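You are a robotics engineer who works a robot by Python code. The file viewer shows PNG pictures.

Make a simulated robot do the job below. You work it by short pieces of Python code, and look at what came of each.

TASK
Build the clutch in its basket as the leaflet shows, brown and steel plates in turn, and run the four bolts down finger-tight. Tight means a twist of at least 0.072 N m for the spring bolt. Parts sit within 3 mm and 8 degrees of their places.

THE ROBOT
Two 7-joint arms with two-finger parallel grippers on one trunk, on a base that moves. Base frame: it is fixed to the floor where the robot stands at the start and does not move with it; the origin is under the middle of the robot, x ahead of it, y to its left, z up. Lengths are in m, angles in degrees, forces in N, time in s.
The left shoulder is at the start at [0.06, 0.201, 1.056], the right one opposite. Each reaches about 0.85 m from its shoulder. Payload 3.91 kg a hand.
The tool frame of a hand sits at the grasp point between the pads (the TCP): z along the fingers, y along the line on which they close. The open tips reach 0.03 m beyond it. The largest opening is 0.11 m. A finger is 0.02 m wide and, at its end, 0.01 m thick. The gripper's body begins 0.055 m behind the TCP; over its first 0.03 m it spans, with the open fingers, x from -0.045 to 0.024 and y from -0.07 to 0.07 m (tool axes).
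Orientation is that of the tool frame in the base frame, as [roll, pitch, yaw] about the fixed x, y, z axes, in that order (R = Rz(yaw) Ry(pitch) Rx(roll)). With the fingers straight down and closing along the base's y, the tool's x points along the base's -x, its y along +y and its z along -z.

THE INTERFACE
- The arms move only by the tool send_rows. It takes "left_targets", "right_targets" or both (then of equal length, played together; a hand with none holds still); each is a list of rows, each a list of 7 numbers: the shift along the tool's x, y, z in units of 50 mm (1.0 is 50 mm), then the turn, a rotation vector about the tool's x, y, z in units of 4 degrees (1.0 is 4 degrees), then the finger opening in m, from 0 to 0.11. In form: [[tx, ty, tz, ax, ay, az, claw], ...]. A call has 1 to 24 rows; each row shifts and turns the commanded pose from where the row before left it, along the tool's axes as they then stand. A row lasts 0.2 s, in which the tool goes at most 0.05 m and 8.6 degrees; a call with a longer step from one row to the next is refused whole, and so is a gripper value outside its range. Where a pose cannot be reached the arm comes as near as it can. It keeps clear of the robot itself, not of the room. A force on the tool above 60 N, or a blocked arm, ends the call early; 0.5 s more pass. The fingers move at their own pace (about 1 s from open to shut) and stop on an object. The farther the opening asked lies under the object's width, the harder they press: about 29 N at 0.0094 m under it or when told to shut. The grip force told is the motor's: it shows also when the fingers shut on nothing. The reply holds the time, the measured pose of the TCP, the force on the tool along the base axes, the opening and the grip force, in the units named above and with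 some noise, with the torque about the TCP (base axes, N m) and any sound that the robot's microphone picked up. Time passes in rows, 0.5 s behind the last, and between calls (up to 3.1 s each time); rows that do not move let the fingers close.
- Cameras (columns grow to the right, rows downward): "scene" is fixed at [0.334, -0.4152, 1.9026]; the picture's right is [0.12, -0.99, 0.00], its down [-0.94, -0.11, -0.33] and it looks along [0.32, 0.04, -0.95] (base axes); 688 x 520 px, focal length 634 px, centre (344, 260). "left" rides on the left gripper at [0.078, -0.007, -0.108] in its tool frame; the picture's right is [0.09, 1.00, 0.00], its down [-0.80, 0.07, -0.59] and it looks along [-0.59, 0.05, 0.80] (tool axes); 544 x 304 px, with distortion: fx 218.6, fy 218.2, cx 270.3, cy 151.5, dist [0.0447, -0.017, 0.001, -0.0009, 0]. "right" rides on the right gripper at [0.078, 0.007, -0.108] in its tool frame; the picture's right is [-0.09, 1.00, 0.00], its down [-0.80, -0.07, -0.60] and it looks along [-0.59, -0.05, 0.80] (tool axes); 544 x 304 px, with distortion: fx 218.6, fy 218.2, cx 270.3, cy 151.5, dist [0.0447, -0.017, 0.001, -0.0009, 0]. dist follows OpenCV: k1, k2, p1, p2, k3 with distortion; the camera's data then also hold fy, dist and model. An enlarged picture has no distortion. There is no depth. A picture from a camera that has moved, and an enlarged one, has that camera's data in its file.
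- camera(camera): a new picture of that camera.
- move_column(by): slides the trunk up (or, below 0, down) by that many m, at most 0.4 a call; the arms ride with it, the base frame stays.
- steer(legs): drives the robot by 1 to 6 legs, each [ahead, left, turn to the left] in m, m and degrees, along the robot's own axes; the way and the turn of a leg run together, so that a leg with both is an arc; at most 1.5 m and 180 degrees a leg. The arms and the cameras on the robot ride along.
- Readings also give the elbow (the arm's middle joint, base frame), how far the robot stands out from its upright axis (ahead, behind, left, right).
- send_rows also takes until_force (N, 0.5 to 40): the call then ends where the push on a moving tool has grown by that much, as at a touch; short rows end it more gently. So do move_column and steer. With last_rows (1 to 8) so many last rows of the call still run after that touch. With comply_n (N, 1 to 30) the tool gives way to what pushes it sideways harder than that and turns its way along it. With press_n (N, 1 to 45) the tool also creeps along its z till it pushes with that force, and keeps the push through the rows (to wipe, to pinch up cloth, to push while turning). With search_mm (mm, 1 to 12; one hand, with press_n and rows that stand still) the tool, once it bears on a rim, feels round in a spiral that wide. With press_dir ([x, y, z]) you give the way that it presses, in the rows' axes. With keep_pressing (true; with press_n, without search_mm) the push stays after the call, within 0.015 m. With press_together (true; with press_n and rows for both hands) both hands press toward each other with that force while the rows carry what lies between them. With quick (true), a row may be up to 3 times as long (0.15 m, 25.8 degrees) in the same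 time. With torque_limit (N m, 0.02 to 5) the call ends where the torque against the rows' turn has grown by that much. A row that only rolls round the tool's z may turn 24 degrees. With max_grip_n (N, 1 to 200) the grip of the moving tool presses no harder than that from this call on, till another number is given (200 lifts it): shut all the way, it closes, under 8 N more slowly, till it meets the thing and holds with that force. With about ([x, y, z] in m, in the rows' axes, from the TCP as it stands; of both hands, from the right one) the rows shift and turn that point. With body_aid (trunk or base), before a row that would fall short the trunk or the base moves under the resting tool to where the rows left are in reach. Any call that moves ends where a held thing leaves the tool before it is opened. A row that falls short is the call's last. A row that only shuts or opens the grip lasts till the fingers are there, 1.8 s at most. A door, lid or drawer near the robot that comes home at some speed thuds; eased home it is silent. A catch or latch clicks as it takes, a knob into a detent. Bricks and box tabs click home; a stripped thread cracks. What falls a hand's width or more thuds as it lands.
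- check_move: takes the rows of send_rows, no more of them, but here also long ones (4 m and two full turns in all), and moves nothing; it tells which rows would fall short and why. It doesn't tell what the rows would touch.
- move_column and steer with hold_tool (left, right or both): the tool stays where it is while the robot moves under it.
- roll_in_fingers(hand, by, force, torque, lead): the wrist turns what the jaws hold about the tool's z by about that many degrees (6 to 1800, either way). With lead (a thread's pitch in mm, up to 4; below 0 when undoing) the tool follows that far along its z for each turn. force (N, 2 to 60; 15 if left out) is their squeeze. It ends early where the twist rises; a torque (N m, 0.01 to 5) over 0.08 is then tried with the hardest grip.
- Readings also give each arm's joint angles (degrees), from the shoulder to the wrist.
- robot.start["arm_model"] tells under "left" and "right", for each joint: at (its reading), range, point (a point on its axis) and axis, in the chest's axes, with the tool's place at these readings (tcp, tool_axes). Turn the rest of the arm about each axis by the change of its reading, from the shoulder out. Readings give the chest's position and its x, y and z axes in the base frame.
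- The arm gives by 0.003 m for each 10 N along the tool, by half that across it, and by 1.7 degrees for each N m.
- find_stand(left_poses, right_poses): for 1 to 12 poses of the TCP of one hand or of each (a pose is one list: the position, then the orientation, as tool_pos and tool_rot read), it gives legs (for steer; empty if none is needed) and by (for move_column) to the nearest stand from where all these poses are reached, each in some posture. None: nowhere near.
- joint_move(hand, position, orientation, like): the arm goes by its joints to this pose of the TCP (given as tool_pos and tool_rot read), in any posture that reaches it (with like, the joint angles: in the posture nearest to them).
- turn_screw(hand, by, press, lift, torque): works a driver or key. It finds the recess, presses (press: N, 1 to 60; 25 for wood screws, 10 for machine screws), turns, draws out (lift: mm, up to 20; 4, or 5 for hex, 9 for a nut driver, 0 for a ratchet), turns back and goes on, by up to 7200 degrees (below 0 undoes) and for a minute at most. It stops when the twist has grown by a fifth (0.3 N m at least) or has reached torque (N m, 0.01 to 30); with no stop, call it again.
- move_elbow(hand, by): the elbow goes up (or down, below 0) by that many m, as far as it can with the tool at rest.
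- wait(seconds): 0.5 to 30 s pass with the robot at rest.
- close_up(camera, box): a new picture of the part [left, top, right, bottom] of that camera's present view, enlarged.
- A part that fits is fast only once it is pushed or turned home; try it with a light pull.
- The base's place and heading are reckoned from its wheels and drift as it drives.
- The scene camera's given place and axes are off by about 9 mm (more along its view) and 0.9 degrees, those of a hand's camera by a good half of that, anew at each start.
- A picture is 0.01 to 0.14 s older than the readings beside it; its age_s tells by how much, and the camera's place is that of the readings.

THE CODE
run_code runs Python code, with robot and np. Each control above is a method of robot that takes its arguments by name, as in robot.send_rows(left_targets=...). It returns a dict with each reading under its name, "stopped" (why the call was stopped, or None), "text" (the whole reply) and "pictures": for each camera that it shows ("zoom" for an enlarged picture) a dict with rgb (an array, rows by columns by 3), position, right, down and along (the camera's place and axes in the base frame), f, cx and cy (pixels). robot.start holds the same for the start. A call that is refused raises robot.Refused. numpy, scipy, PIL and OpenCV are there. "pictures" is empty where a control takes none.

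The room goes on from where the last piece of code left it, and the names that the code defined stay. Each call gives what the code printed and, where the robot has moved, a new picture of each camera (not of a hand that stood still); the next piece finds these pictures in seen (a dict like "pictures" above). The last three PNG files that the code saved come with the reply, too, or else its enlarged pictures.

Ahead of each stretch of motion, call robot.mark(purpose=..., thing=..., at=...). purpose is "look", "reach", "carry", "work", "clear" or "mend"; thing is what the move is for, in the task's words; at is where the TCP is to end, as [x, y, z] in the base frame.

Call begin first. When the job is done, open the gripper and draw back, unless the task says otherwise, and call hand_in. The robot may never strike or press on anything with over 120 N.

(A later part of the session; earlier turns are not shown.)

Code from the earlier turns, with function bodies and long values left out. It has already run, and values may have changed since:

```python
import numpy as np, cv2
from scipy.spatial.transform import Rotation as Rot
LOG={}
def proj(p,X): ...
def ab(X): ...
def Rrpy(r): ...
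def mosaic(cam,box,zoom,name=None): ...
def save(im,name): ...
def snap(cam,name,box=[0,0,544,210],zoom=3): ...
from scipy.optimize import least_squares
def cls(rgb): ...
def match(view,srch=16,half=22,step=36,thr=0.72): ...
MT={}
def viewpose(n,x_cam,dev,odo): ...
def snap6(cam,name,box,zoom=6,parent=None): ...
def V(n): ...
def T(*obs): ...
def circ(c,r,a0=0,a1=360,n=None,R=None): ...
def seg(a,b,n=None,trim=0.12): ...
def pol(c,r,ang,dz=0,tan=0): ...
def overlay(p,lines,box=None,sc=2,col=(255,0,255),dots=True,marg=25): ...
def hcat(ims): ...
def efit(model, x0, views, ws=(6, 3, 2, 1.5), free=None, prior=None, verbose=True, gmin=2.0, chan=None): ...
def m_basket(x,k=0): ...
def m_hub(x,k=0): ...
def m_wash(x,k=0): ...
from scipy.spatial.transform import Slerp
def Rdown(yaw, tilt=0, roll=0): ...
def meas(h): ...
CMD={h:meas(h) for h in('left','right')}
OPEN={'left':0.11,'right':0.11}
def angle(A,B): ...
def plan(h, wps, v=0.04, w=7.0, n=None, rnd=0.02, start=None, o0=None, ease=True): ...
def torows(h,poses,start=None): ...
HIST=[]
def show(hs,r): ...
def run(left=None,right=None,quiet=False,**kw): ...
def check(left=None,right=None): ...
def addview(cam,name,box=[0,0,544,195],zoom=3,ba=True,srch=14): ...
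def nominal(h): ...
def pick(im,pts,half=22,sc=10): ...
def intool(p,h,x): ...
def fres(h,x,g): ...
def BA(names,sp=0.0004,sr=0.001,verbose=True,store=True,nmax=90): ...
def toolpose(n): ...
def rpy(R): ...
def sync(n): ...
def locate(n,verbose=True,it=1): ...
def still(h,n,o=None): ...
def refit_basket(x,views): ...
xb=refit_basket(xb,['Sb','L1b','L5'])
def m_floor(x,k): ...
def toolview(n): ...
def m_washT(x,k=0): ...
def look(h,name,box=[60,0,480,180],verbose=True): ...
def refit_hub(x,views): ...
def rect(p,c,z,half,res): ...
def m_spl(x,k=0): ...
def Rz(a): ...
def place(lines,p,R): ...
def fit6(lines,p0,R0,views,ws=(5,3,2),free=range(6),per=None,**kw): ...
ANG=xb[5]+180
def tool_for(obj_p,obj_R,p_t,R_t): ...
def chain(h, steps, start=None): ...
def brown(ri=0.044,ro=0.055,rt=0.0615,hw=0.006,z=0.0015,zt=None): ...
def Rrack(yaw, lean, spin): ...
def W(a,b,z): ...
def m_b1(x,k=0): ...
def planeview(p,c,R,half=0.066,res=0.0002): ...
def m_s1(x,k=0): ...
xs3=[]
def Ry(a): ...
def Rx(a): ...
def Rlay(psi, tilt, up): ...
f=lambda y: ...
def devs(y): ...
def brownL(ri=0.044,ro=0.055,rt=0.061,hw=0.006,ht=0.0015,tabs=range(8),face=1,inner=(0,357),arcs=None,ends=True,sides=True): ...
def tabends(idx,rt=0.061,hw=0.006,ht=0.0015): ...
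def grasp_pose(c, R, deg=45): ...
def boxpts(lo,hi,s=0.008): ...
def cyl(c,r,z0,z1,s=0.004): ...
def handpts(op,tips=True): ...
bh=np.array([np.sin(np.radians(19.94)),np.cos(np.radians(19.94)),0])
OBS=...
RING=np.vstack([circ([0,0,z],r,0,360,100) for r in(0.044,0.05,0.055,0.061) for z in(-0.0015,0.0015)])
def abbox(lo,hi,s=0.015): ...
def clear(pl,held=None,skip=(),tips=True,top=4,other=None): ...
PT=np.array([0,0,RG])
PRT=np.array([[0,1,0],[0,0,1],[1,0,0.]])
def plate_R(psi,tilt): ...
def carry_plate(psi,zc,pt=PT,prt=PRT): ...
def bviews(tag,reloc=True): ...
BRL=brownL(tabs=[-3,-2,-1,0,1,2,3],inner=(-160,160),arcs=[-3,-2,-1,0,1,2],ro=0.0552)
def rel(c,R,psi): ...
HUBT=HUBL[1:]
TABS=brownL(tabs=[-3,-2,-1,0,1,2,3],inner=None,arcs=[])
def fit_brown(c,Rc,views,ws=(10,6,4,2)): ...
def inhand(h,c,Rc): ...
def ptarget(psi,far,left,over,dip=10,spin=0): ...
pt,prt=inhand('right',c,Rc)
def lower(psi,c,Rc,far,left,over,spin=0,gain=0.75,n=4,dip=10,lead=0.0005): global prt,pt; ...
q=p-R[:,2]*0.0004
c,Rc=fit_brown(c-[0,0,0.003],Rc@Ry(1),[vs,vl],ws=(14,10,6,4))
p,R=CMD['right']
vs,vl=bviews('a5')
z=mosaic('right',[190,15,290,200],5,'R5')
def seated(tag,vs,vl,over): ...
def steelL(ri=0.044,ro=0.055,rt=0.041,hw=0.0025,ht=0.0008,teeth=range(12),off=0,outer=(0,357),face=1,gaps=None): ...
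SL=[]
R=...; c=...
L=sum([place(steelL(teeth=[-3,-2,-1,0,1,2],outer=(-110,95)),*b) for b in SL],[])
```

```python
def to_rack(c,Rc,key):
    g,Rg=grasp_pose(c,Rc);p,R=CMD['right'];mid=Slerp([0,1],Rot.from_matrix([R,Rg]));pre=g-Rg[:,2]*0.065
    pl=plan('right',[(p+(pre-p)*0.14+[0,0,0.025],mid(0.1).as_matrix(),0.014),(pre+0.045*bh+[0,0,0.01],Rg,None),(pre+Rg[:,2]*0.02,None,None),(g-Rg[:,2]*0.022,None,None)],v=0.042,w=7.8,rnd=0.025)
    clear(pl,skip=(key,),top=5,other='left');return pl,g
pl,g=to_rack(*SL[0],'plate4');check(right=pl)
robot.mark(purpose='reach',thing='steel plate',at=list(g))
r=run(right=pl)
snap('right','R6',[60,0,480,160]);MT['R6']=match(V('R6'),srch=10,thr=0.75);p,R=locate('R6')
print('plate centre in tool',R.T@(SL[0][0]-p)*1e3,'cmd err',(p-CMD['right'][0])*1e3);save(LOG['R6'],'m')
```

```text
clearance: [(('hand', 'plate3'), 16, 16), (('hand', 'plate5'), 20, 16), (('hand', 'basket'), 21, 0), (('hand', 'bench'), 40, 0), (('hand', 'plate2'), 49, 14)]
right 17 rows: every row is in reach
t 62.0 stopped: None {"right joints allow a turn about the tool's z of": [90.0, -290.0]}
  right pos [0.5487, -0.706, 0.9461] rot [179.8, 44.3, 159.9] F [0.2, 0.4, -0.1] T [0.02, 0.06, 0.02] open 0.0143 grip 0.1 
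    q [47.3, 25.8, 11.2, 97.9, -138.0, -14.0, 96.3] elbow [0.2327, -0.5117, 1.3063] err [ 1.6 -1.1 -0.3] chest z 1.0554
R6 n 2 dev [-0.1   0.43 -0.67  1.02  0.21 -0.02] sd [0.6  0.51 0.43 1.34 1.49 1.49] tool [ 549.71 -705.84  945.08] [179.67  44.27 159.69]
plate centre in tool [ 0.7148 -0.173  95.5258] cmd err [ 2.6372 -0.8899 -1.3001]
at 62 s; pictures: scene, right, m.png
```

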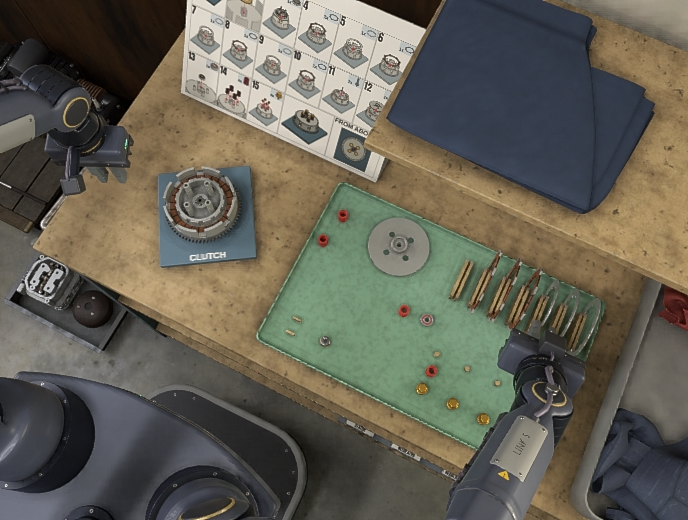

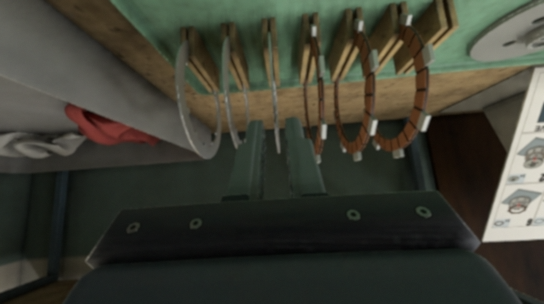

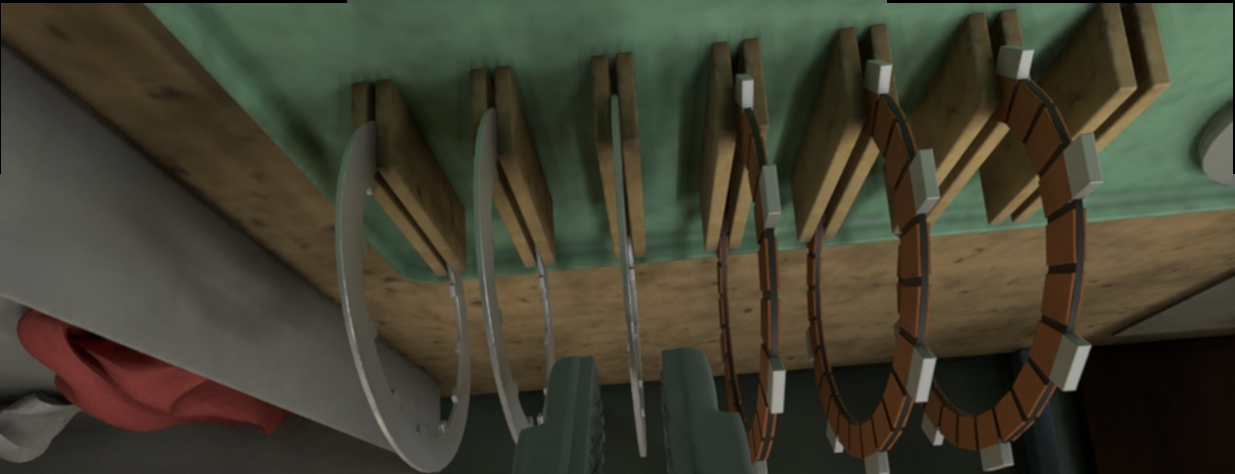

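```python
def pinch(c,Rc):
    g,Rg=grasp_pose(c,Rc)
    return run(right=plan('right',[(g,Rg,0.009)],n=3)+[(g,Rg,0.0)]*2,max_grip_n=200)
def carry_plate(psi,over,dip,back,pt=PT,prt=PRT,far=0.5,left=0):
    p,R=CMD['right'];tp,tR=tool_for(*ptarget(psi,far,left,over,dip),pt,prt)
    mid=Slerp([0,1],Rot.from_matrix([R,tR]));na=np.array([bh[1],-bh[0],0])
    if back: w=[(p-0.045*na+[0,0,0.05],R,None),(p-0.11*na+[0,0,0.075]+0.004*bh,R,None)]
    else: w=[(p+[0,0,0.062],R,None),(p+(tp-p)*0.3*np.array([1,1,0])+[0,0,0.075],mid(0.25).as_matrix(),None)]
    return plan('right',w+[(tp+[-0.012,-0.035,0.052],tR,None),(tp+[0,0,0.036],None,None),(tp,None,None)],v=0.04,w=7.5,rnd=0.022)
sync('R6');r=pinch(*SL[0]);OBS.pop('plate4')
HELDS=PT+(RING*0.905)@PRT.T
pl=carry_plate(ANG+15,17,12,True);clear(pl,HELDS,top=9,other='left');check(right=pl)
```

```text
t 63.4 stopped: None {'left_mean force': [-0.16, -0.01, 0.05], 'right_mean force': [-0.17, 0.0, -0.37], "right joints allow a turn about the tool's z of": [100.0, -290.0]}
  right pos [0.5611, -0.7103, 0.9327] rot [180.0, 44.7, 159.9] F [0.9, -0.5, 0.6] T [0.02, 0.0, 0.03] open 0.0008 grip 29.0 
    q [47.7, 28.8, 12.6, 96.3, -136.8, -12.4, 94.5] elbow [0.2382, -0.525, 1.292] err [-0.5 -0.1  2. ] chest z 1.0554
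clearance: [(('held', 'rack4'), 1, 1), (('held', 'basket'), 4, 20), (('held', 'posts'), 9, 20), (('held', 'plate2'), 10, 5), (('held', 'bench'), 10, 0), (('held', 'plate3'), 13, 4), (('held', 'plate1'), 14, 6), (('hand', 'basket'), 16, 20), (('hand', 'posts'), 17, 20)]
right 21 rows: every row is in reach
at 63 s; pictures: scene, right
```

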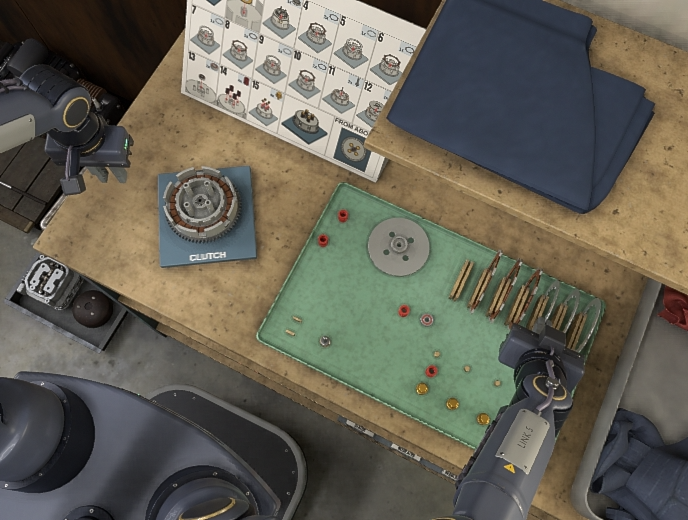

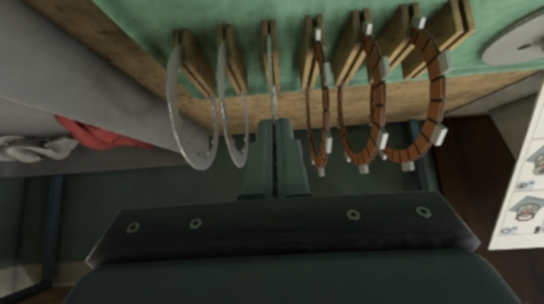

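```python
def carry_plate(psi,over,dip,back,pt=PT,prt=PRT,far=0.5,left=0):
    p,R=CMD['right'];tp,tR=tool_for(*ptarget(psi,far,left,over,dip),pt,prt)
    mid=Slerp([0,1],Rot.from_matrix([R,tR]));na=np.array([bh[1],-bh[0],0])
    if back: w=[(p-0.04*na+[0,0,0.055],R,None),(p-0.118*na+[0,0,0.10]+0.002*bh,R,None)]
    else: w=[(p+[0,0,0.062],R,None),(p+(tp-p)*0.3*np.array([1,1,0])+[0,0,0.075],mid(0.25).as_matrix(),None)]
    return plan('right',w+[(tp+[-0.012,-0.035,0.052],tR,None),(tp+[0,0,0.036],None,None),(tp,None,None)],v=0.04,w=7.5,rnd=0.022)
PS=ANG+15
pl=carry_plate(PS,18,12,True);clear(pl,HELDS,top=7,other='left');check(right=pl)
robot.mark(purpose='carry',thing='steel plate',at=list(pl[-1][0]-[0,0,0.015]))
r=run(right=pl)
vs,vl=bviews('b1')
STL=steelL(teeth=[-5,-4,-3,-2,-1,0,1,2,3,4],off=15,outer=(-160,160),gaps=[-5,-4,-3,-2,-1,0,1,2,3])
p,R=CMD['right'];c,Rc=fit6(STL,p+R@PT,R@PRT,[vs,vl],ws=(12,8,5,3,2,1.5));print(rel(c,Rc,PS))
save(hcat([overlay(vs,place(STL,c,Rc),sc=1.7),overlay(vl,place(STL,c,Rc),sc=0.9)]),'m')
```

```text
clearance: [(('held', 'rack4'), 1, 1), (('held', 'basket'), 5, 20), (('held', 'posts'), 9, 19), (('held', 'bench'), 12, 0), (('hand', 'posts'), 17, 20), (('hand', 'basket'), 17, 20), (('hand', 'plate3'), 23, 0)]
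right 21 rows: every row is in reach
t 68.0 stopped: None {"right joints allow a turn about the tool's z of": [220.0, -290.0]}
  right pos [0.6687, -0.1631, 0.9248] rot [102.0, 0.1, 117.8] F [-0.3, -0.2, -1.0] T [-0.03, 0.03, -0.01] open 0.0007 grip 29.6 
    q [3.9, 59.8, 23.0, 125.9, -22.3, -57.8, 52.8] elbow [0.4576, -0.4506, 1.2093] err [-2.   1.5  0.3] chest z 1.0556
fit: n 492, med 0.32 px, inliers 0.84
far -1.50 left 3.64 over rim 20.18 mm; roll -0.08 dip 12.72 spin 0.18
at 68 s; pictures: scene, right, m.png
```

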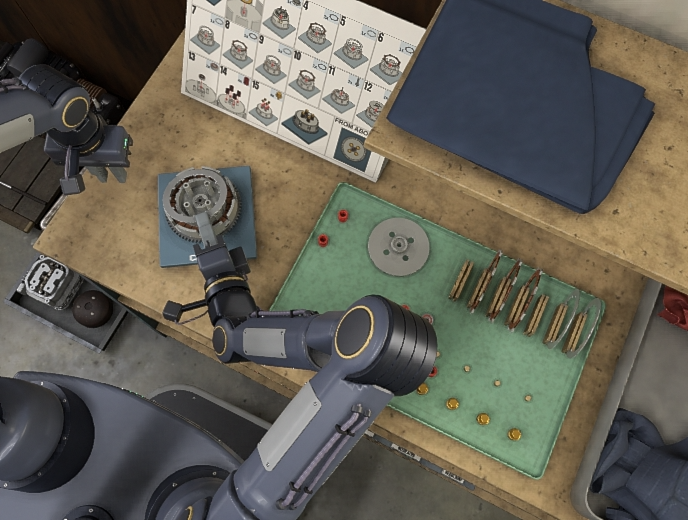

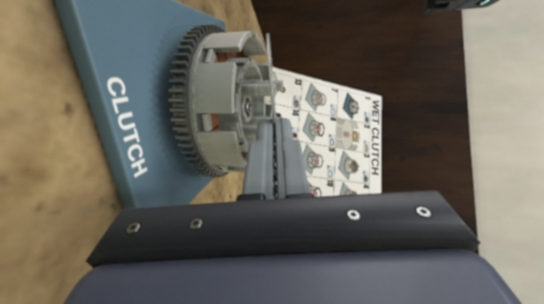

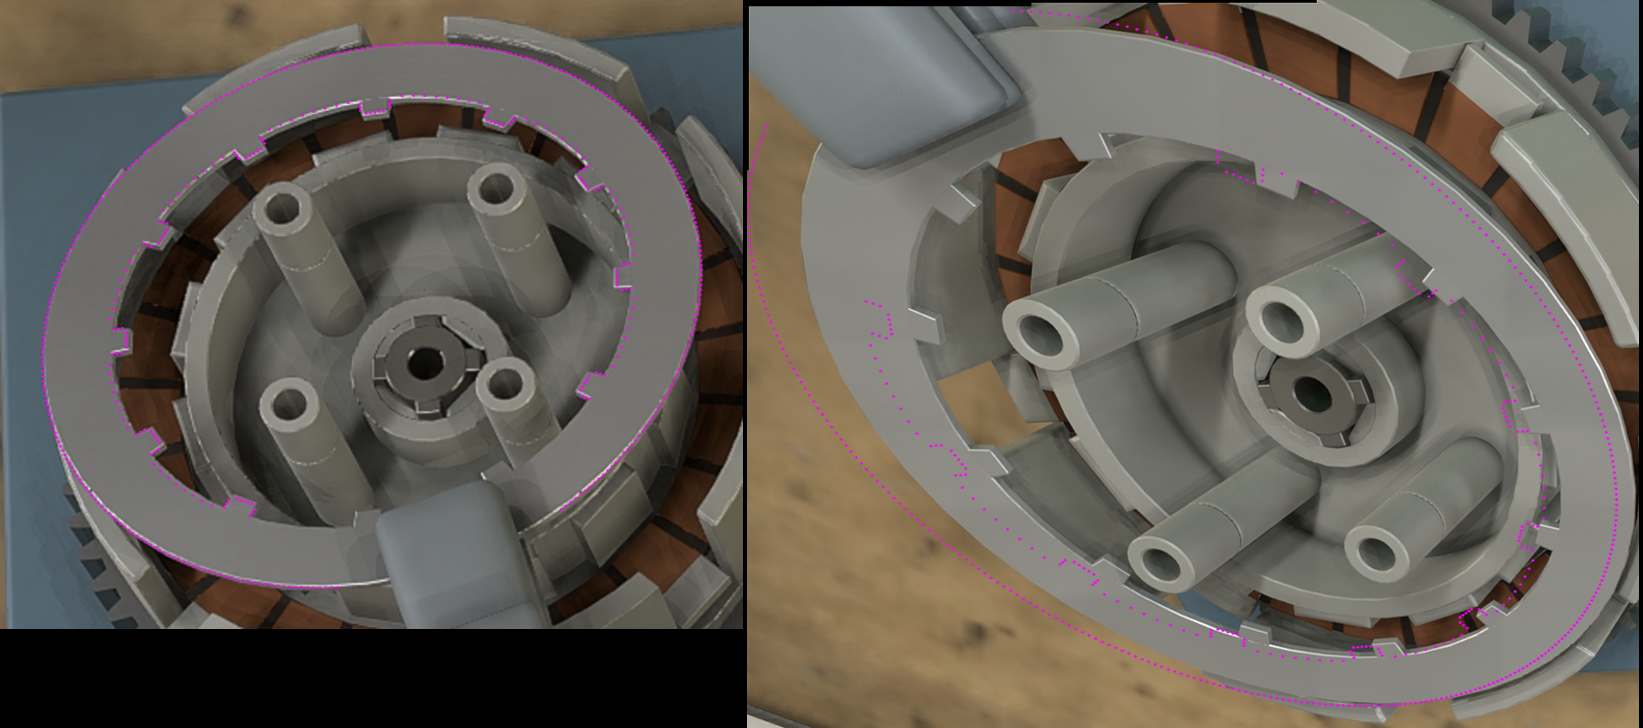

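```python
def gradim(p,s=1.5):
    g=cv2.GaussianBlur(p['rgb'].astype(np.float32),(0,0),s);return cv2.Sobel(g,cv2.CV_32F,1,0)/8,cv2.Sobel(g,cv2.CV_32F,0,1)/8
def score(p,G,lines,cap=5):
    U=[proj(p,L) for L in lines];Tn=np.vstack([np.gradient(u,axis=0) for u in U]);U=np.vstack(U);N=np.stack([-Tn[:,1],Tn[:,0]],1);N/=np.linalg.norm(N,axis=1,keepdims=True)+1e-9
    ok=(U[:,0]>1)&(U[:,1]>1)&(U[:,0]<G[0].shape[1]-1)&(U[:,1]<G[0].shape[0]-1);i=U[ok,1].astype(int);j=U[ok,0].astype(int)
    gn=np.sqrt(((G[0][i,j]*N[ok,:1]+G[1][i,j]*N[ok,1:])**2).mean(1));gt=np.sqrt(((G[0][i,j]*N[ok,1:]-G[1][i,j]*N[ok,:1])**2).mean(1))
    return np.clip(gn-gt,0,cap).sum()/len(U)
def fit_two(lines,c,Rc,vs,vl,fine=None,rng=0.005):
    G=gradim(vs);best=max(((score(vs,G,place(lines,c+[dx,dy,0],Rc)),dx,dy) for dx in np.arange(-rng,rng+1e-9,0.0005) for dy in np.arange(-rng,rng+1e-9,0.0005)))
    c=c+[best[1],best[2],0];c,Rc=fit6(lines,c,Rc,[vs],ws=(4,3,2),free=[0,1,5],verbose=False)
    d=c-vs['position'];d/=-d[2];G=gradim(vl,2.0);ax=Rc[:,1]
    cand=[(score(vl,G,place(lines,c+d*s,Rot.from_rotvec(ax*np.radians(t)).as_matrix()@Rc)),s,t) for s in np.arange(-0.006,0.006,0.0002) for t in np.arange(-1.5,1.6,0.3)]
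    _,s,t=max(cand);c=c+d*s;Rc=Rot.from_rotvec(ax*np.radians(t)).as_matrix()@Rc
    c,Rc=fit6(lines,c,Rc,[vs,vl],ws=(4,3,2),verbose=False)
    return fit6(fine or lines,c,Rc,[vs,vl],ws=(2,1.5))
p,R=CMD['right'];c,Rc=fit_two(STL,p+R@PT,R@PRT,vs,vl);print(rel(c,Rc,PS))
save(hcat([overlay(vs,place(STL,c,Rc),sc=1.7),overlay(vl,place(STL,c,Rc),sc=0.9)]),'m')
```

```text
fit: n 790, med 0.35 px, inliers 0.84
far 0.88 left 4.07 over rim 15.26 mm; roll -0.16 dip 12.38 spin 0.09
at 68 s; pictures: m.png
```

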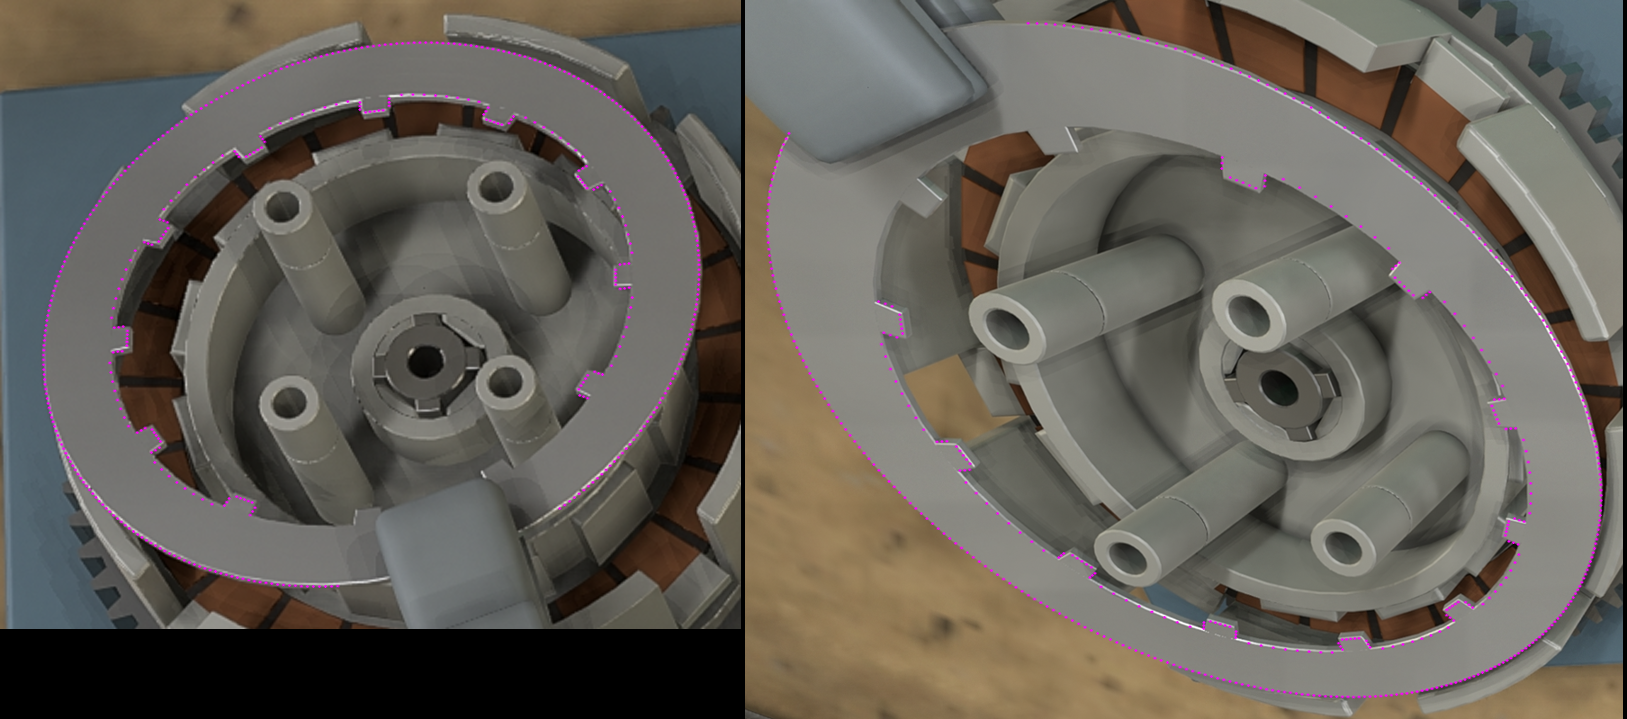

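```python
def replay(h,x,p0,R0,i0=0):
    p=p0+x[:3];R=Rot.from_rotvec(x[3:]).as_matrix()@R0;E=[]
    for args,kw,r in HIST[i0:]:
        if h+'_targets' not in args: continue
        for row in args[h+'_targets']:
            p=p+R@np.array(row[:3])*0.05;R=R@Rot.from_rotvec(np.radians(np.array(row[3:6])*4)).as_matrix()
        E.append(np.r_[np.array(r[h+'_tool_pos'])-p,Rot.from_matrix(Rrpy(r[h+'_tool_rot'])@R.T).as_rotvec()])
    return np.array(E),p,R
p0,R0_=np.array(LOG['R1']['read']['right_tool_pos']),Rrpy(LOG['R1']['read']['right_tool_rot'])
o=least_squares(lambda x:(replay('right',x,p0,R0_)[0]/np.r_[[0.001]*3,[0.003]*3]).ravel(),np.zeros(6),x_scale=0.001)
E,pI,RI=replay('right',o.x,p0,R0_);print(o.x*1e3);print(np.round(E*np.r_[[1e3]*3,[57.3]*3],2))
print('my CMD - internal',(CMD['right'][0]-pI)*1e3,np.degrees(Rot.from_matrix(CMD['right'][1]@RI.T).as_rotvec()))
```

```text
[-0.9551  2.7899  0.4034  0.6605  2.0737 -1.0268]
[[ 0.08 -0.03  1.45  0.03  0.23 -0.16]
 [ 0.03 -0.02  1.11 -0.08 -0.1   0.03]
 [-0.21  0.04 -0.72  0.07 -0.14  0.12]
 [ 0.19  0.36  0.81 -0.11  0.17  0.03]
 [-0.91  0.6   0.01 -0.14 -0.16 -0.14]
 [-0.52  0.48 -0.26 -0.18  0.03 -0.14]
 [-0.27 -0.18  0.47 -0.18  0.03 -0.14]
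 [ 0.42 -0.96 -1.73  0.13  0.07  0.03]
 [ 0.94 -0.86 -0.77  0.14 -0.13 -0.24]
 [ 0.25  0.57 -0.38  0.14  0.02  0.09]]
my CMD - internal [ 2.2331 -0.901  -0.7027] [ 0.2302  0.0627 -0.0877]
at 68 s; pictures: none, as the robot has not moved
```

```python
CMD['right']=(pI,RI)
r=lower(PS,c,Rc,0.5,-0.05,8.0,gain=1.0,n=2,dip=12)
vs,vl=bviews('b2');p,R=CMD['right'];c,Rc=fit_two(STL,p+R@pt,R@prt,vs,vl,rng=0.002);print(rel(c,Rc,PS))
hc,hR=fit6(HUBT[3:],np.array([xb[0],xb[1],0.8652]),Rz(ANG+45),[vs,vl],ws=(3,2,1.5),free=[0,1,5]);print('hub',rel(hc,hR@Rz(-30),PS))
save(hcat([overlay(vs,place(STL,c,Rc),sc=1.7),overlay(vl,place(STL,c,Rc),sc=0.9)]),'m')
```

```text
t 69.1 stopped: None {"right joints allow a turn about the tool's z of": [220.0, -290.0]}
  right pos [0.6705, -0.1674, 0.9177] rot [101.8, 0.2, 117.7] F [1.1, -0.2, -1.4] T [-0.02, 0.04, 0.0] open 0.0007 grip 28.7 
    q [4.9, 61.1, 22.4, 125.1, -24.3, -58.2, 52.9] elbow [0.4621, -0.4589, 1.2032] err [0.6 0.1 0.3] chest z 1.0556
fit: n 777, med 0.31 px, inliers 0.84
far 0.45 left -0.12 over rim 7.79 mm; roll -0.25 dip 12.24 spin 0.12
fit: n 331, med 0.29 px, inliers 0.94
hub far -0.25 left -0.29 over rim -25.39 mm; roll 0.00 dip 0.00 spin 0.06
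at 69 s; pictures: scene, right, m.png
```

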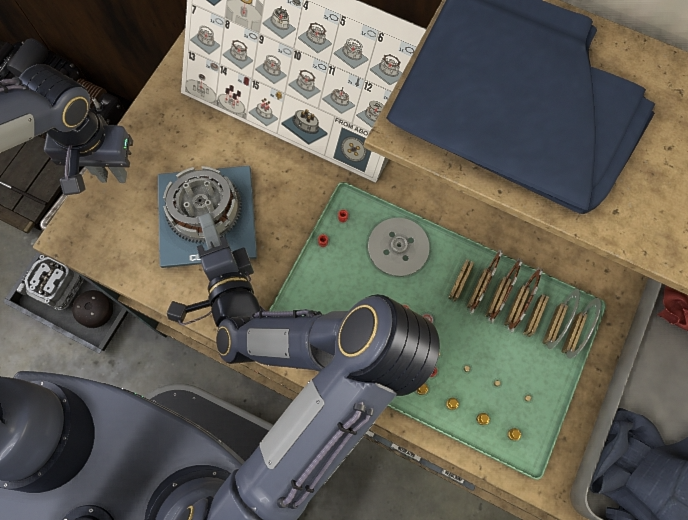

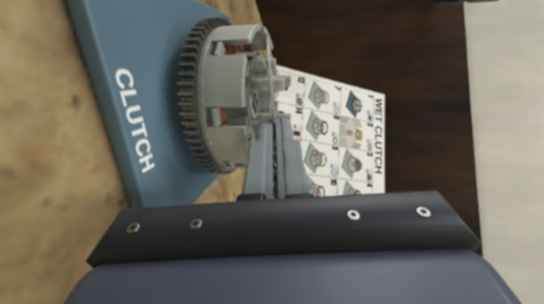

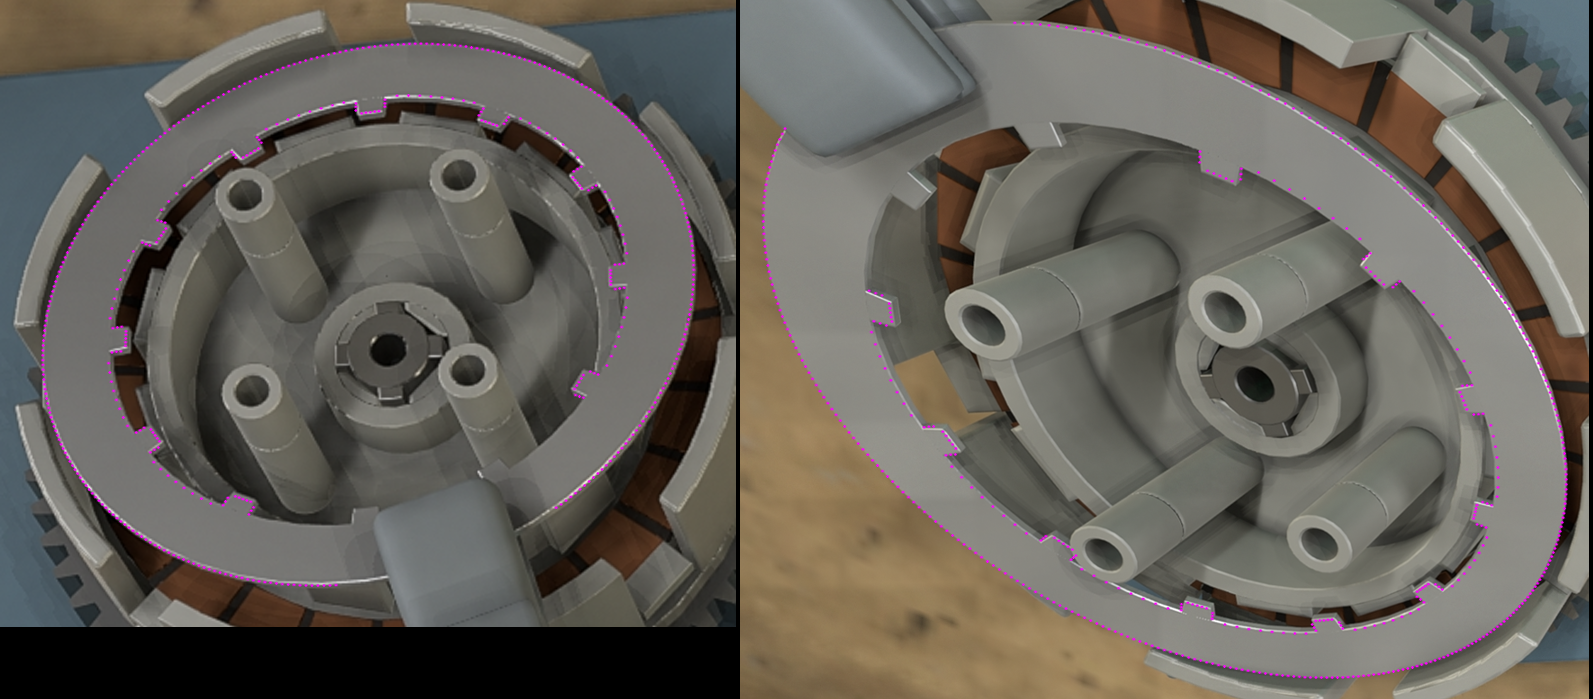

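```python
def release(op,thing):
    p,R=CMD['right'];z=R[:,2]
    robot.mark(purpose='clear',thing=thing,at=list(p-z*0.03))
    OPEN['right']=op
    return run(right=[(p,R,op)]*4+chain('right',[(p-z*0.004,R,op,1),(p-z*0.022,R,op+0.0005,3),(p-z*0.030,R,op+0.001,1)]))
def relv(c,Rc,psi): return np.r_[Rz(psi).T@(c-[xb[0],xb[1],xb[2]])*1e3,Rot.from_matrix(Rz(psi).T@Rc).as_euler('xyz',degrees=True)]
r=lower(PS,c,Rc,0.65,-0.25,3.0,gain=0.8,n=2,dip=12.2,lead=0.001)
vs,vl=bviews('b3');p,R=CMD['right'];c,Rc=fit_two(STL,p+R@pt,R@prt,vs,vl,rng=0.002);print(rel(c,Rc,PS));v=relv(c,Rc,PS)
PRIOR={'steel':inhand('right',c,Rc)};print(PRIOR['steel'][0]*1e3)
if abs(v[4]-12.2)<0.8 and abs(v[1]+0.25)<0.9 and -0.2<v[0]<1.4:
    r=release(0.0055,'steel plate');vs,vl=bviews('b4')
save(hcat([cv2.resize(vs['rgb'],None,fx=1.3,fy=1.3),cv2.resize(vl['rgb'],None,fx=0.85,fy=0.85)]),'m')
z=mosaic('right',[190,15,290,200],5,'R5');save(np.rot90(z['rgb'],1).copy(),'m2')
```

```text
t 69.8 stopped: None {"right joints allow a turn about the tool's z of": [220.0, -290.0]}
  right pos [0.671, -0.1682, 0.914] rot [101.7, -0.2, 117.7] F [-0.5, 0.0, -0.5] T [0.01, 0.03, -0.03] open 0.0007 grip 29.1 
    q [5.3, 61.8, 22.3, 124.8, -24.9, -58.3, 53.2] elbow [0.4614, -0.4559, 1.198] err [ 1.  -0.8  1.5] chest z 1.0556
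fit: n 786, med 0.34 px, inliers 0.83
far 0.79 left -0.67 over rim 4.38 mm; roll 0.19 dip 12.07 spin 0.24
[ 1.685  -1.7045 78.901 ]
t 72.5 stopped: None {"right joints allow a turn about the tool's z of": [220.0, -300.0]}
  right pos [0.6433, -0.1819, 0.9198] rot [101.7, -0.4, 117.2] F [-0.7, -0.4, -0.3] T [-0.01, -0.01, -0.04] open 0.0058 grip 0.0 
    q [7.9, 59.4, 21.8, 130.5, -26.2, -61.3, 52.5] elbow [0.4478, -0.4693, 1.2055] err [-0.6 -1.   1.2] chest z 1.0556
at 73 s; pictures: scene, right, m.png, m2.png
```

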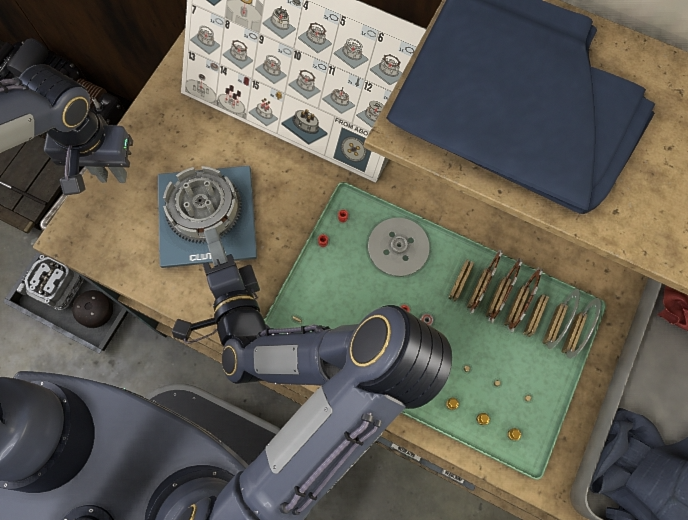

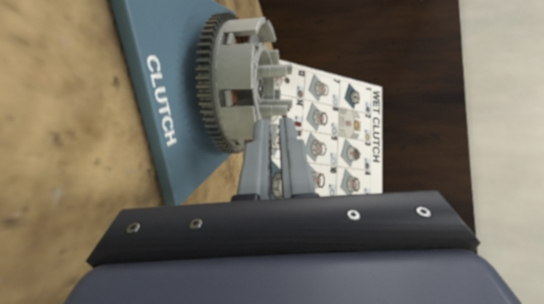

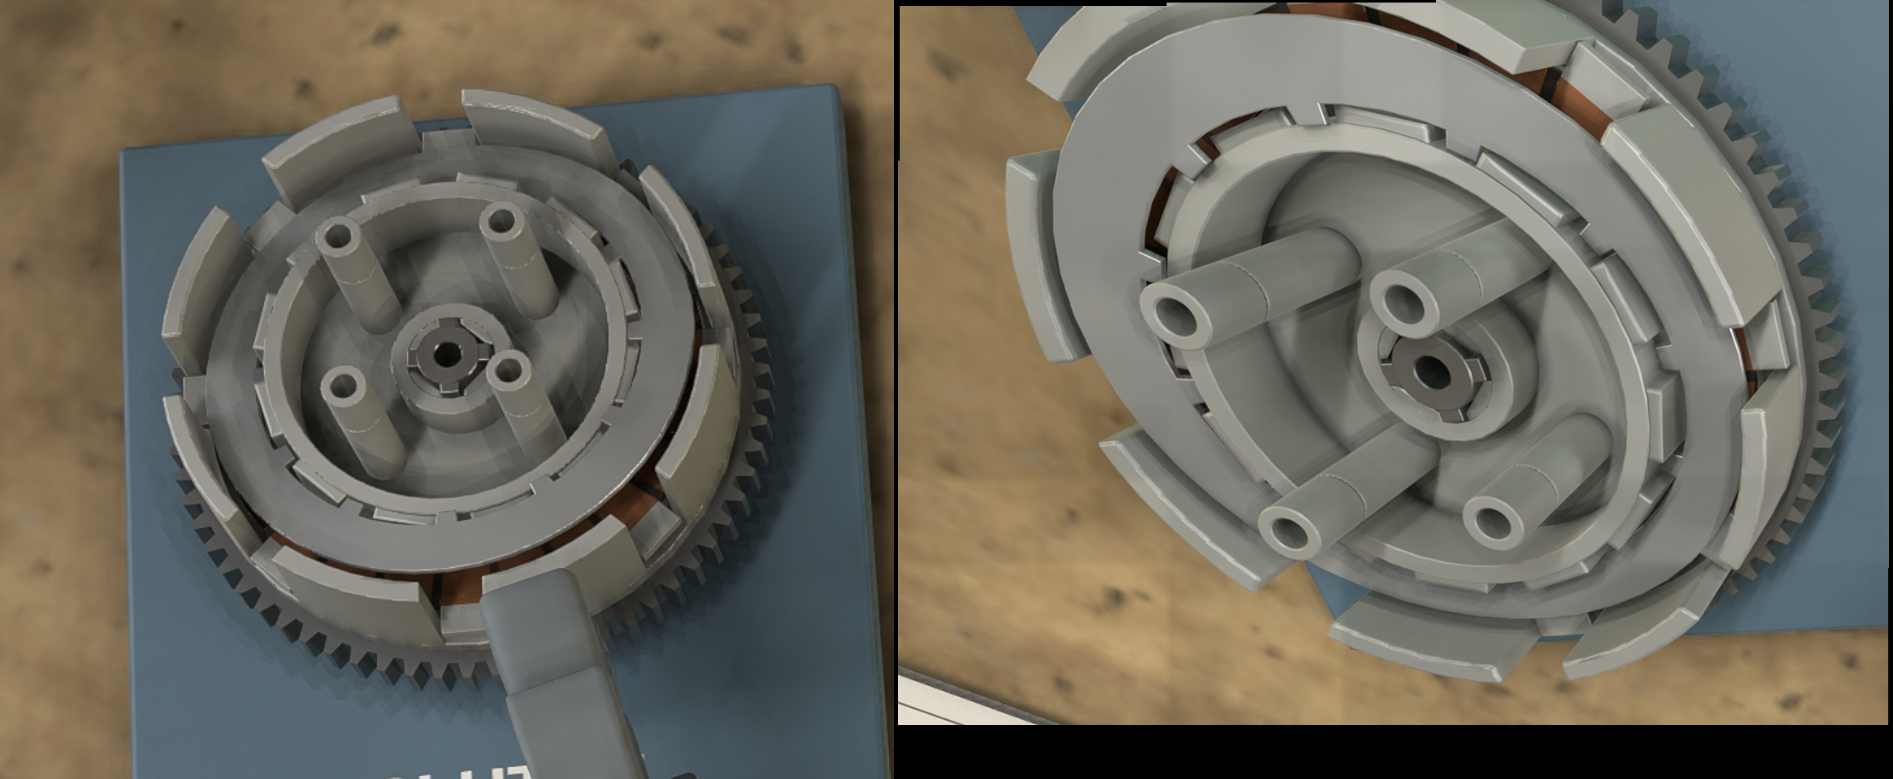

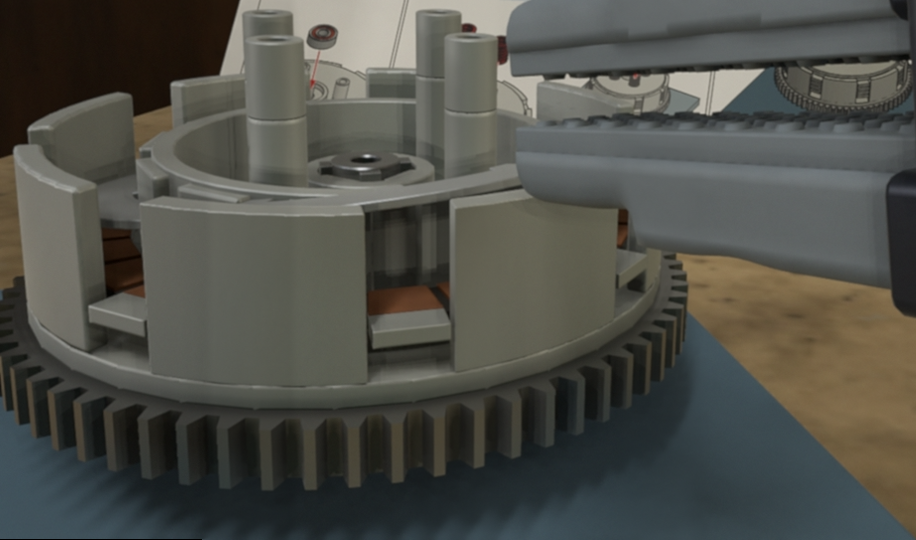

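```python
ST_near=steelL(teeth=[2,3,4,5,6,7,8,9],off=15,outer=None,gaps=[2,3,4,5,6,7,8])+[circ([0,0,0.0008],0.055,120,240)]
c,Rc=fit_two(ST_near,*ptarget(PS,0.3,0,-9.5,8.8),vs,vl,rng=0.002);print(rel(c,Rc,PS))
hc,hR=fit6(HUBT[3:],np.array([xb[0],xb[1],0.8652]),Rz(ANG+45),[vs,vl],ws=(3,2,1.5),free=[0,1,5]);print('hub',rel(hc,hR@Rz(-30),PS))
for i in range(12):
    a=15+30*i;P=np.array([c+Rc@pol([0,0,-0.0008],0.041,a,tan=s*0.0025) for s in(-1,0,1)])-[hc[0],hc[1],0.8652+0.0222]
    ang=(np.degrees(np.arctan2(P[1,1],P[1,0]))-rpy(hR)[2]-15+15)%30-15
    print(a,'tip r %.2f'%(np.hypot(*P[1,:2])*1e3),'off gap %.2f mm'%(np.radians(ang)*41),'z over hub top',np.round(P[:,2]*1e3,2))
save(overlay(vl,place(ST_near,c,Rc),box=[250,50,950,450],sc=2.4),'m');save(overlay(vs,place(ST_near,c,Rc),box=[170,230,560,470],sc=4),'m2')
```

```text
fit: n 310, med 0.49 px, inliers 0.69
far 0.16 left 1.01 over rim -7.06 mm; roll 0.49 dip 8.04 spin 0.83
fit: n 331, med 0.28 px, inliers 0.96
hub far -0.26 left -0.31 over rim -25.39 mm; roll 0.00 dip 0.00 spin 0.07
15 tip r 41.31 off gap 1.83 mm z over hub top [-10.22 -10.11 -10.  ]
45 tip r 42.00 off gap 1.41 mm z over hub top [-8.73 -8.47 -8.21]
75 tip r 42.35 off gap 0.63 mm z over hub top [-6.15 -5.81 -5.46]
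105 tip r 42.16 off gap -0.23 mm z over hub top [-3.17 -2.84 -2.51]
135 tip r 41.51 off gap -0.83 mm z over hub top [-0.59 -0.36 -0.12]
165 tip r 40.67 off gap -0.93 mm z over hub top [0.9  0.97 1.04]
195 tip r 40.00 off gap -0.58 mm z over hub top [0.9  0.79 0.68]
225 tip r 39.66 off gap -0.00 mm z over hub top [-0.59 -0.85 -1.11]
255 tip r 39.62 off gap 0.57 mm z over hub top [-3.17 -3.51 -3.85]
285 tip r 39.77 off gap 1.07 mm z over hub top [-6.15 -6.48 -6.81]
315 tip r 40.08 off gap 1.51 mm z over hub top [-8.73 -8.96 -9.19]
345 tip r 40.60 off gap 1.82 mm z over hub top [-10.22 -10.29 -10.36]
at 73 s; pictures: m.png, m2.png
```

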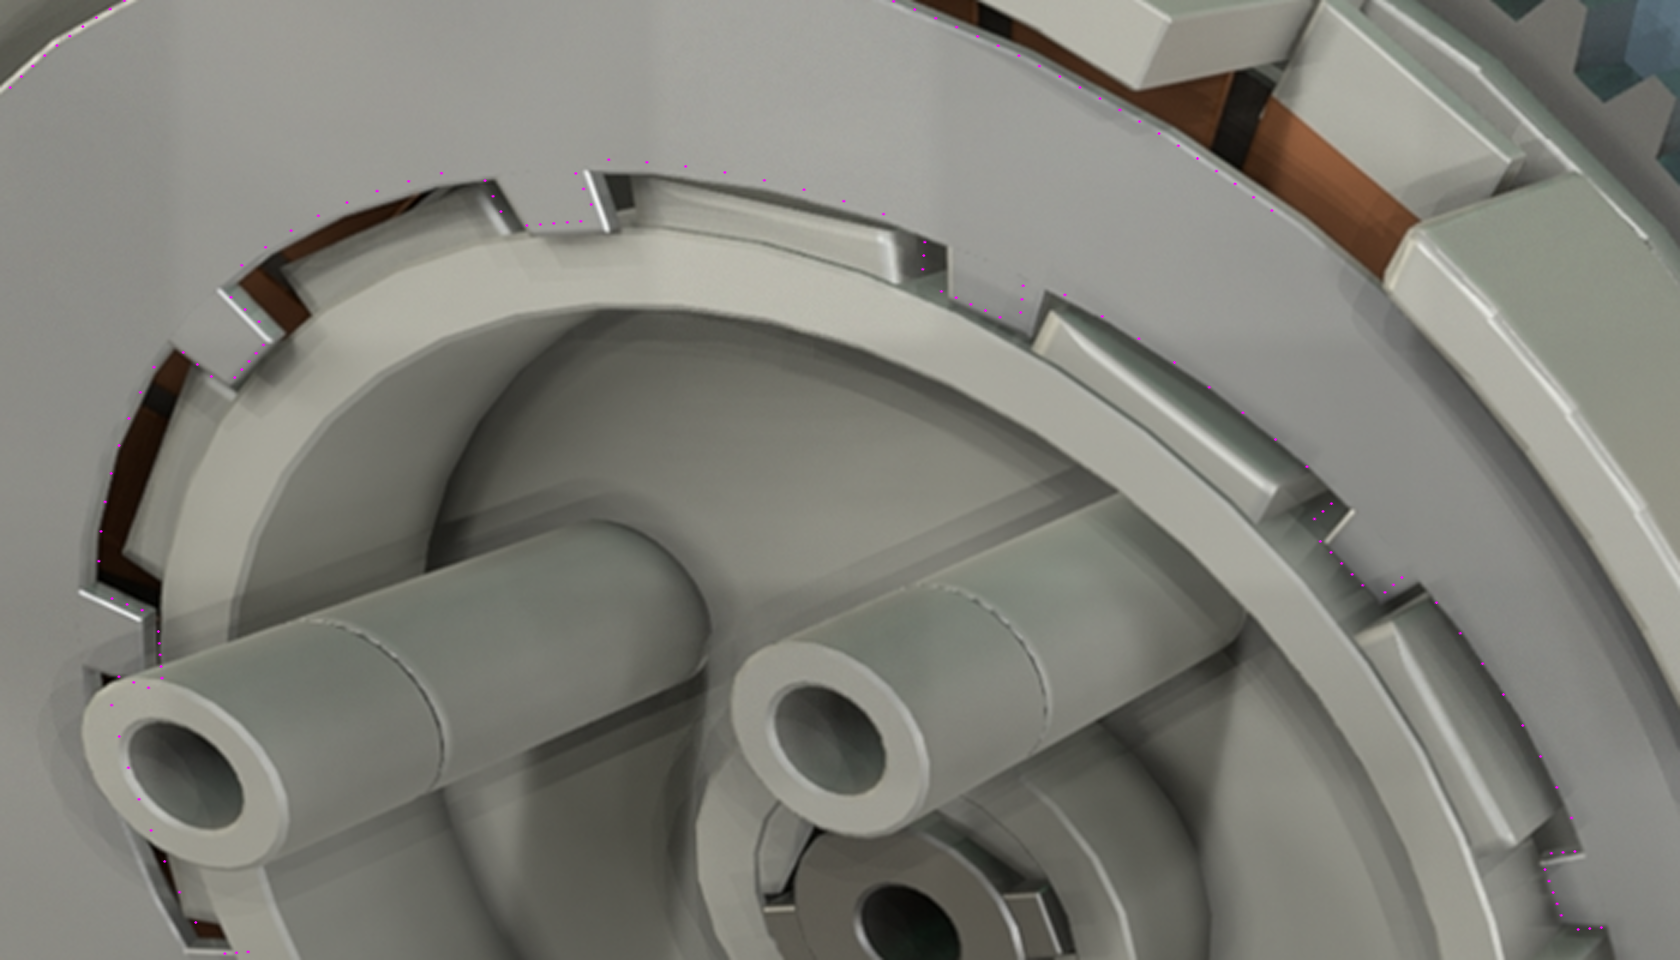

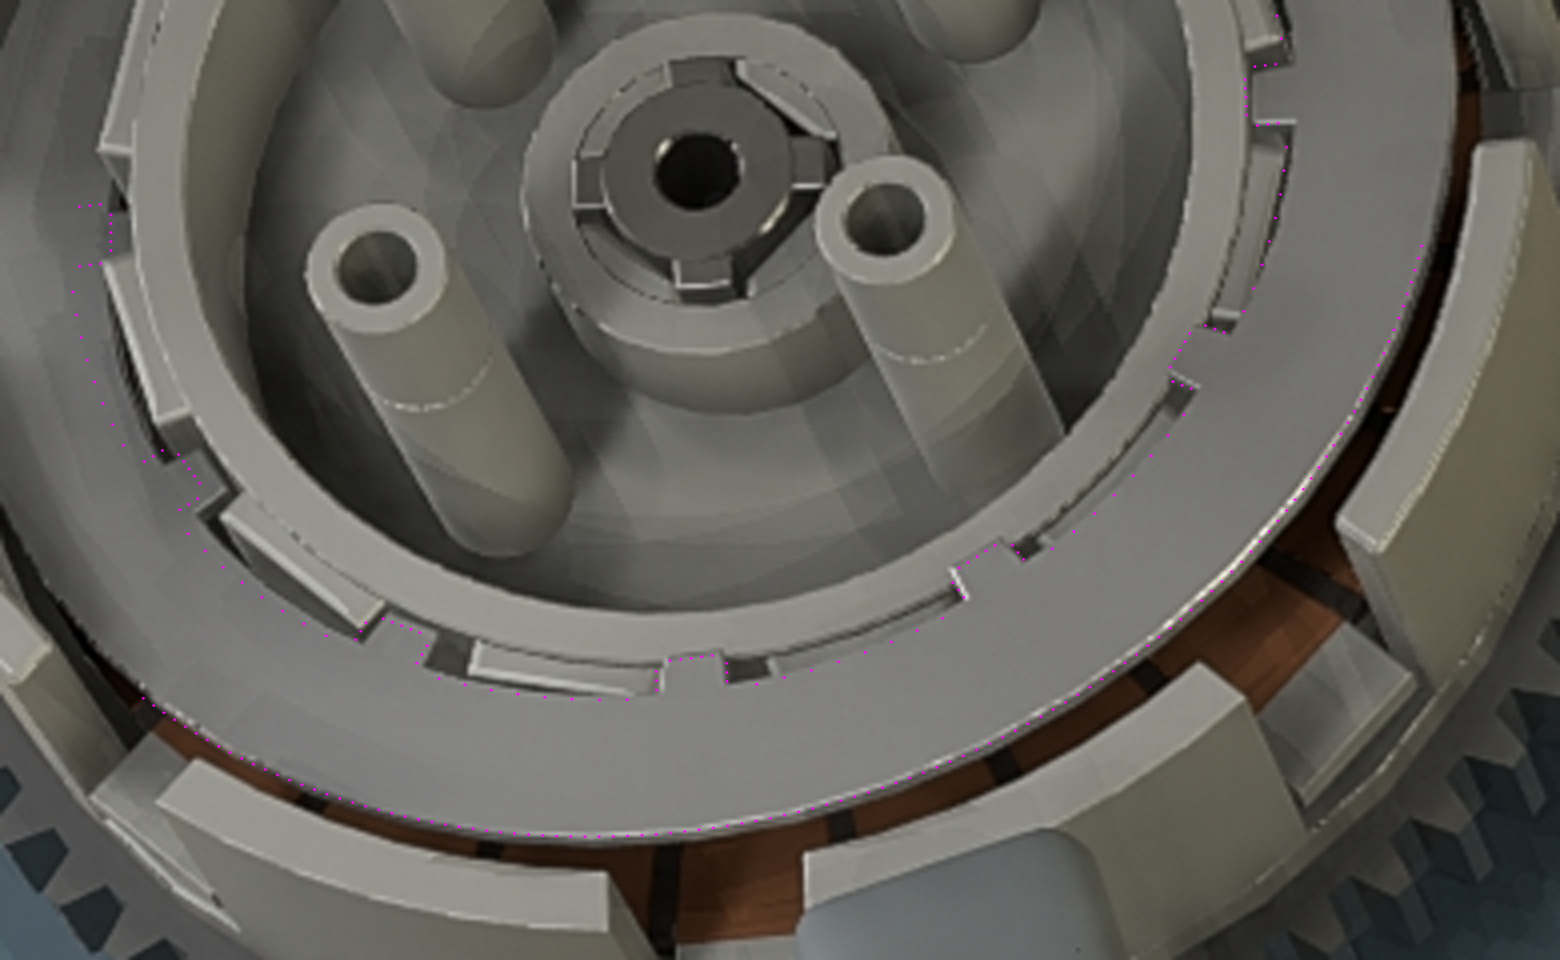

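```python
# tooth root/tip corners picked in the enlarged pictures
def tc(i,r,s): return pol([0,0,0.0008],r,15+30*i,tan=s*0.0025)
Lp=lambda u,v:(250+u/2.4,50+v/2.4);Sq=lambda u,v:(170+u/4,230+v/4)
obs=[(vl,tc(5,0.0439,-1),Lp(590,170)),(vl,tc(5,0.041,-1),Lp(611,232)),(vl,tc(5,0.0439,1),Lp(480,181)),(vl,tc(6,0.0439,-1),Lp(220,291)),(vl,tc(6,0.041,-1),Lp(272,342)),(vl,tc(7,0.0439,-1),Lp(80,592)),(vl,tc(4,0.0439,1),Lp(948,243)),(vl,tc(4,0.041,-1),Lp(1030,336)),(vl,tc(3,0.0439,1),Lp(1352,512)),(vl,tc(3,0.041,1),Lp(1328,541)),(vl,tc(2,0.0439,1),Lp(1584,857)),
 (vs,tc(5,0.041,-1),Sq(664,660)),(vs,tc(6,0.041,-1),Sq(955,570)),(vs,tc(7,0.041,-1),Sq(1169,374)),(vs,tc(8,0.041,-1),Sq(1255,123))]
def f(x):
    c,Rc=ptarget(PS,*x[:3],0);Rc=Rc@Rot.from_euler('xyz',x[3:],degrees=True).as_matrix()
    return np.concatenate([proj(v,c+Rc@X)[0]-uv for v,X,uv in obs])
o=least_squares(f,[0,0,-9,0,9,0],loss='soft_l1');print(o.x,np.round(o.fun,1))
c,Rc=ptarget(PS,*o.x[:3],0);Rc=Rc@Rot.from_euler('xyz',o.x[3:],degrees=True).as_matrix()
c,Rc=fit6(ST_near,c,Rc,[vs,vl],ws=(2,1.5));print(rel(c,Rc,PS))
def teethrep(c,Rc):
  for i in range(12):
    a=15+30*i;P=np.array([c+Rc@pol([0,0,-0.0008],0.041,a,tan=s*0.0025) for s in(-1,0,1)])-[hc[0],hc[1],0.8652+0.0222]
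    ang=(np.degrees(np.arctan2(P[1,1],P[1,0]))-rpy(hR)[2])%30-15
    print(a,'tip r %.2f'%(np.hypot(*P[1,:2])*1e3),'off gap %.2f mm'%(np.radians(ang)*41),'z over hub top',np.round(P[:,2]*1e3,2))
teethrep(c,Rc)
save(overlay(vl,place(ST_near,c,Rc),box=[250,50,950,650],sc=2),'m')
```

```text
[ 0.386  -0.3825 -8.2103 -2.2862  8.8844 -0.5782] [-2.4  0.5  0.5 -0.6  4.4 -1.6 -0.8  0.2  0.1 -1.1  0.1  1.7 -1.3  0.8  2.6  1.5  0.1 -0.5 -3.9 -0.7  1.6  0.5 -0.2 -0.  -0.7  0.6  0.5  0.1  1.3
 -0.2]
fit: n 332, med 0.35 px, inliers 0.79
far 0.21 left -0.54 over rim -8.36 mm; roll -2.65 dip 8.95 spin -0.97
15 tip r 40.73 off gap -0.95 mm z over hub top [-12.6  -12.61 -12.62]
45 tip r 40.64 off gap -0.80 mm z over hub top [-11.99 -11.79 -11.6 ]
75 tip r 40.69 off gap -0.76 mm z over hub top [-9.77 -9.42 -9.07]
105 tip r 40.65 off gap -0.85 mm z over hub top [-6.52 -6.12 -5.71]
135 tip r 40.44 off gap -0.89 mm z over hub top [-3.13 -2.77 -2.42]
165 tip r 40.20 off gap -0.67 mm z over hub top [-0.5  -0.28 -0.07]
195 tip r 40.19 off gap -0.25 mm z over hub top [0.68 0.69 0.69]
225 tip r 40.53 off gap 0.08 mm z over hub top [ 0.07 -0.13 -0.32]
255 tip r 41.02 off gap 0.06 mm z over hub top [-2.15 -2.5  -2.85]
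285 tip r 41.35 off gap -0.31 mm z over hub top [-5.4  -5.8  -6.21]
315 tip r 41.31 off gap -0.76 mm z over hub top [-8.79 -9.15 -9.5 ]
345 tip r 41.01 off gap -1.00 mm z over hub top [-11.42 -11.64 -11.85]
at 73 s; pictures: m.png
```

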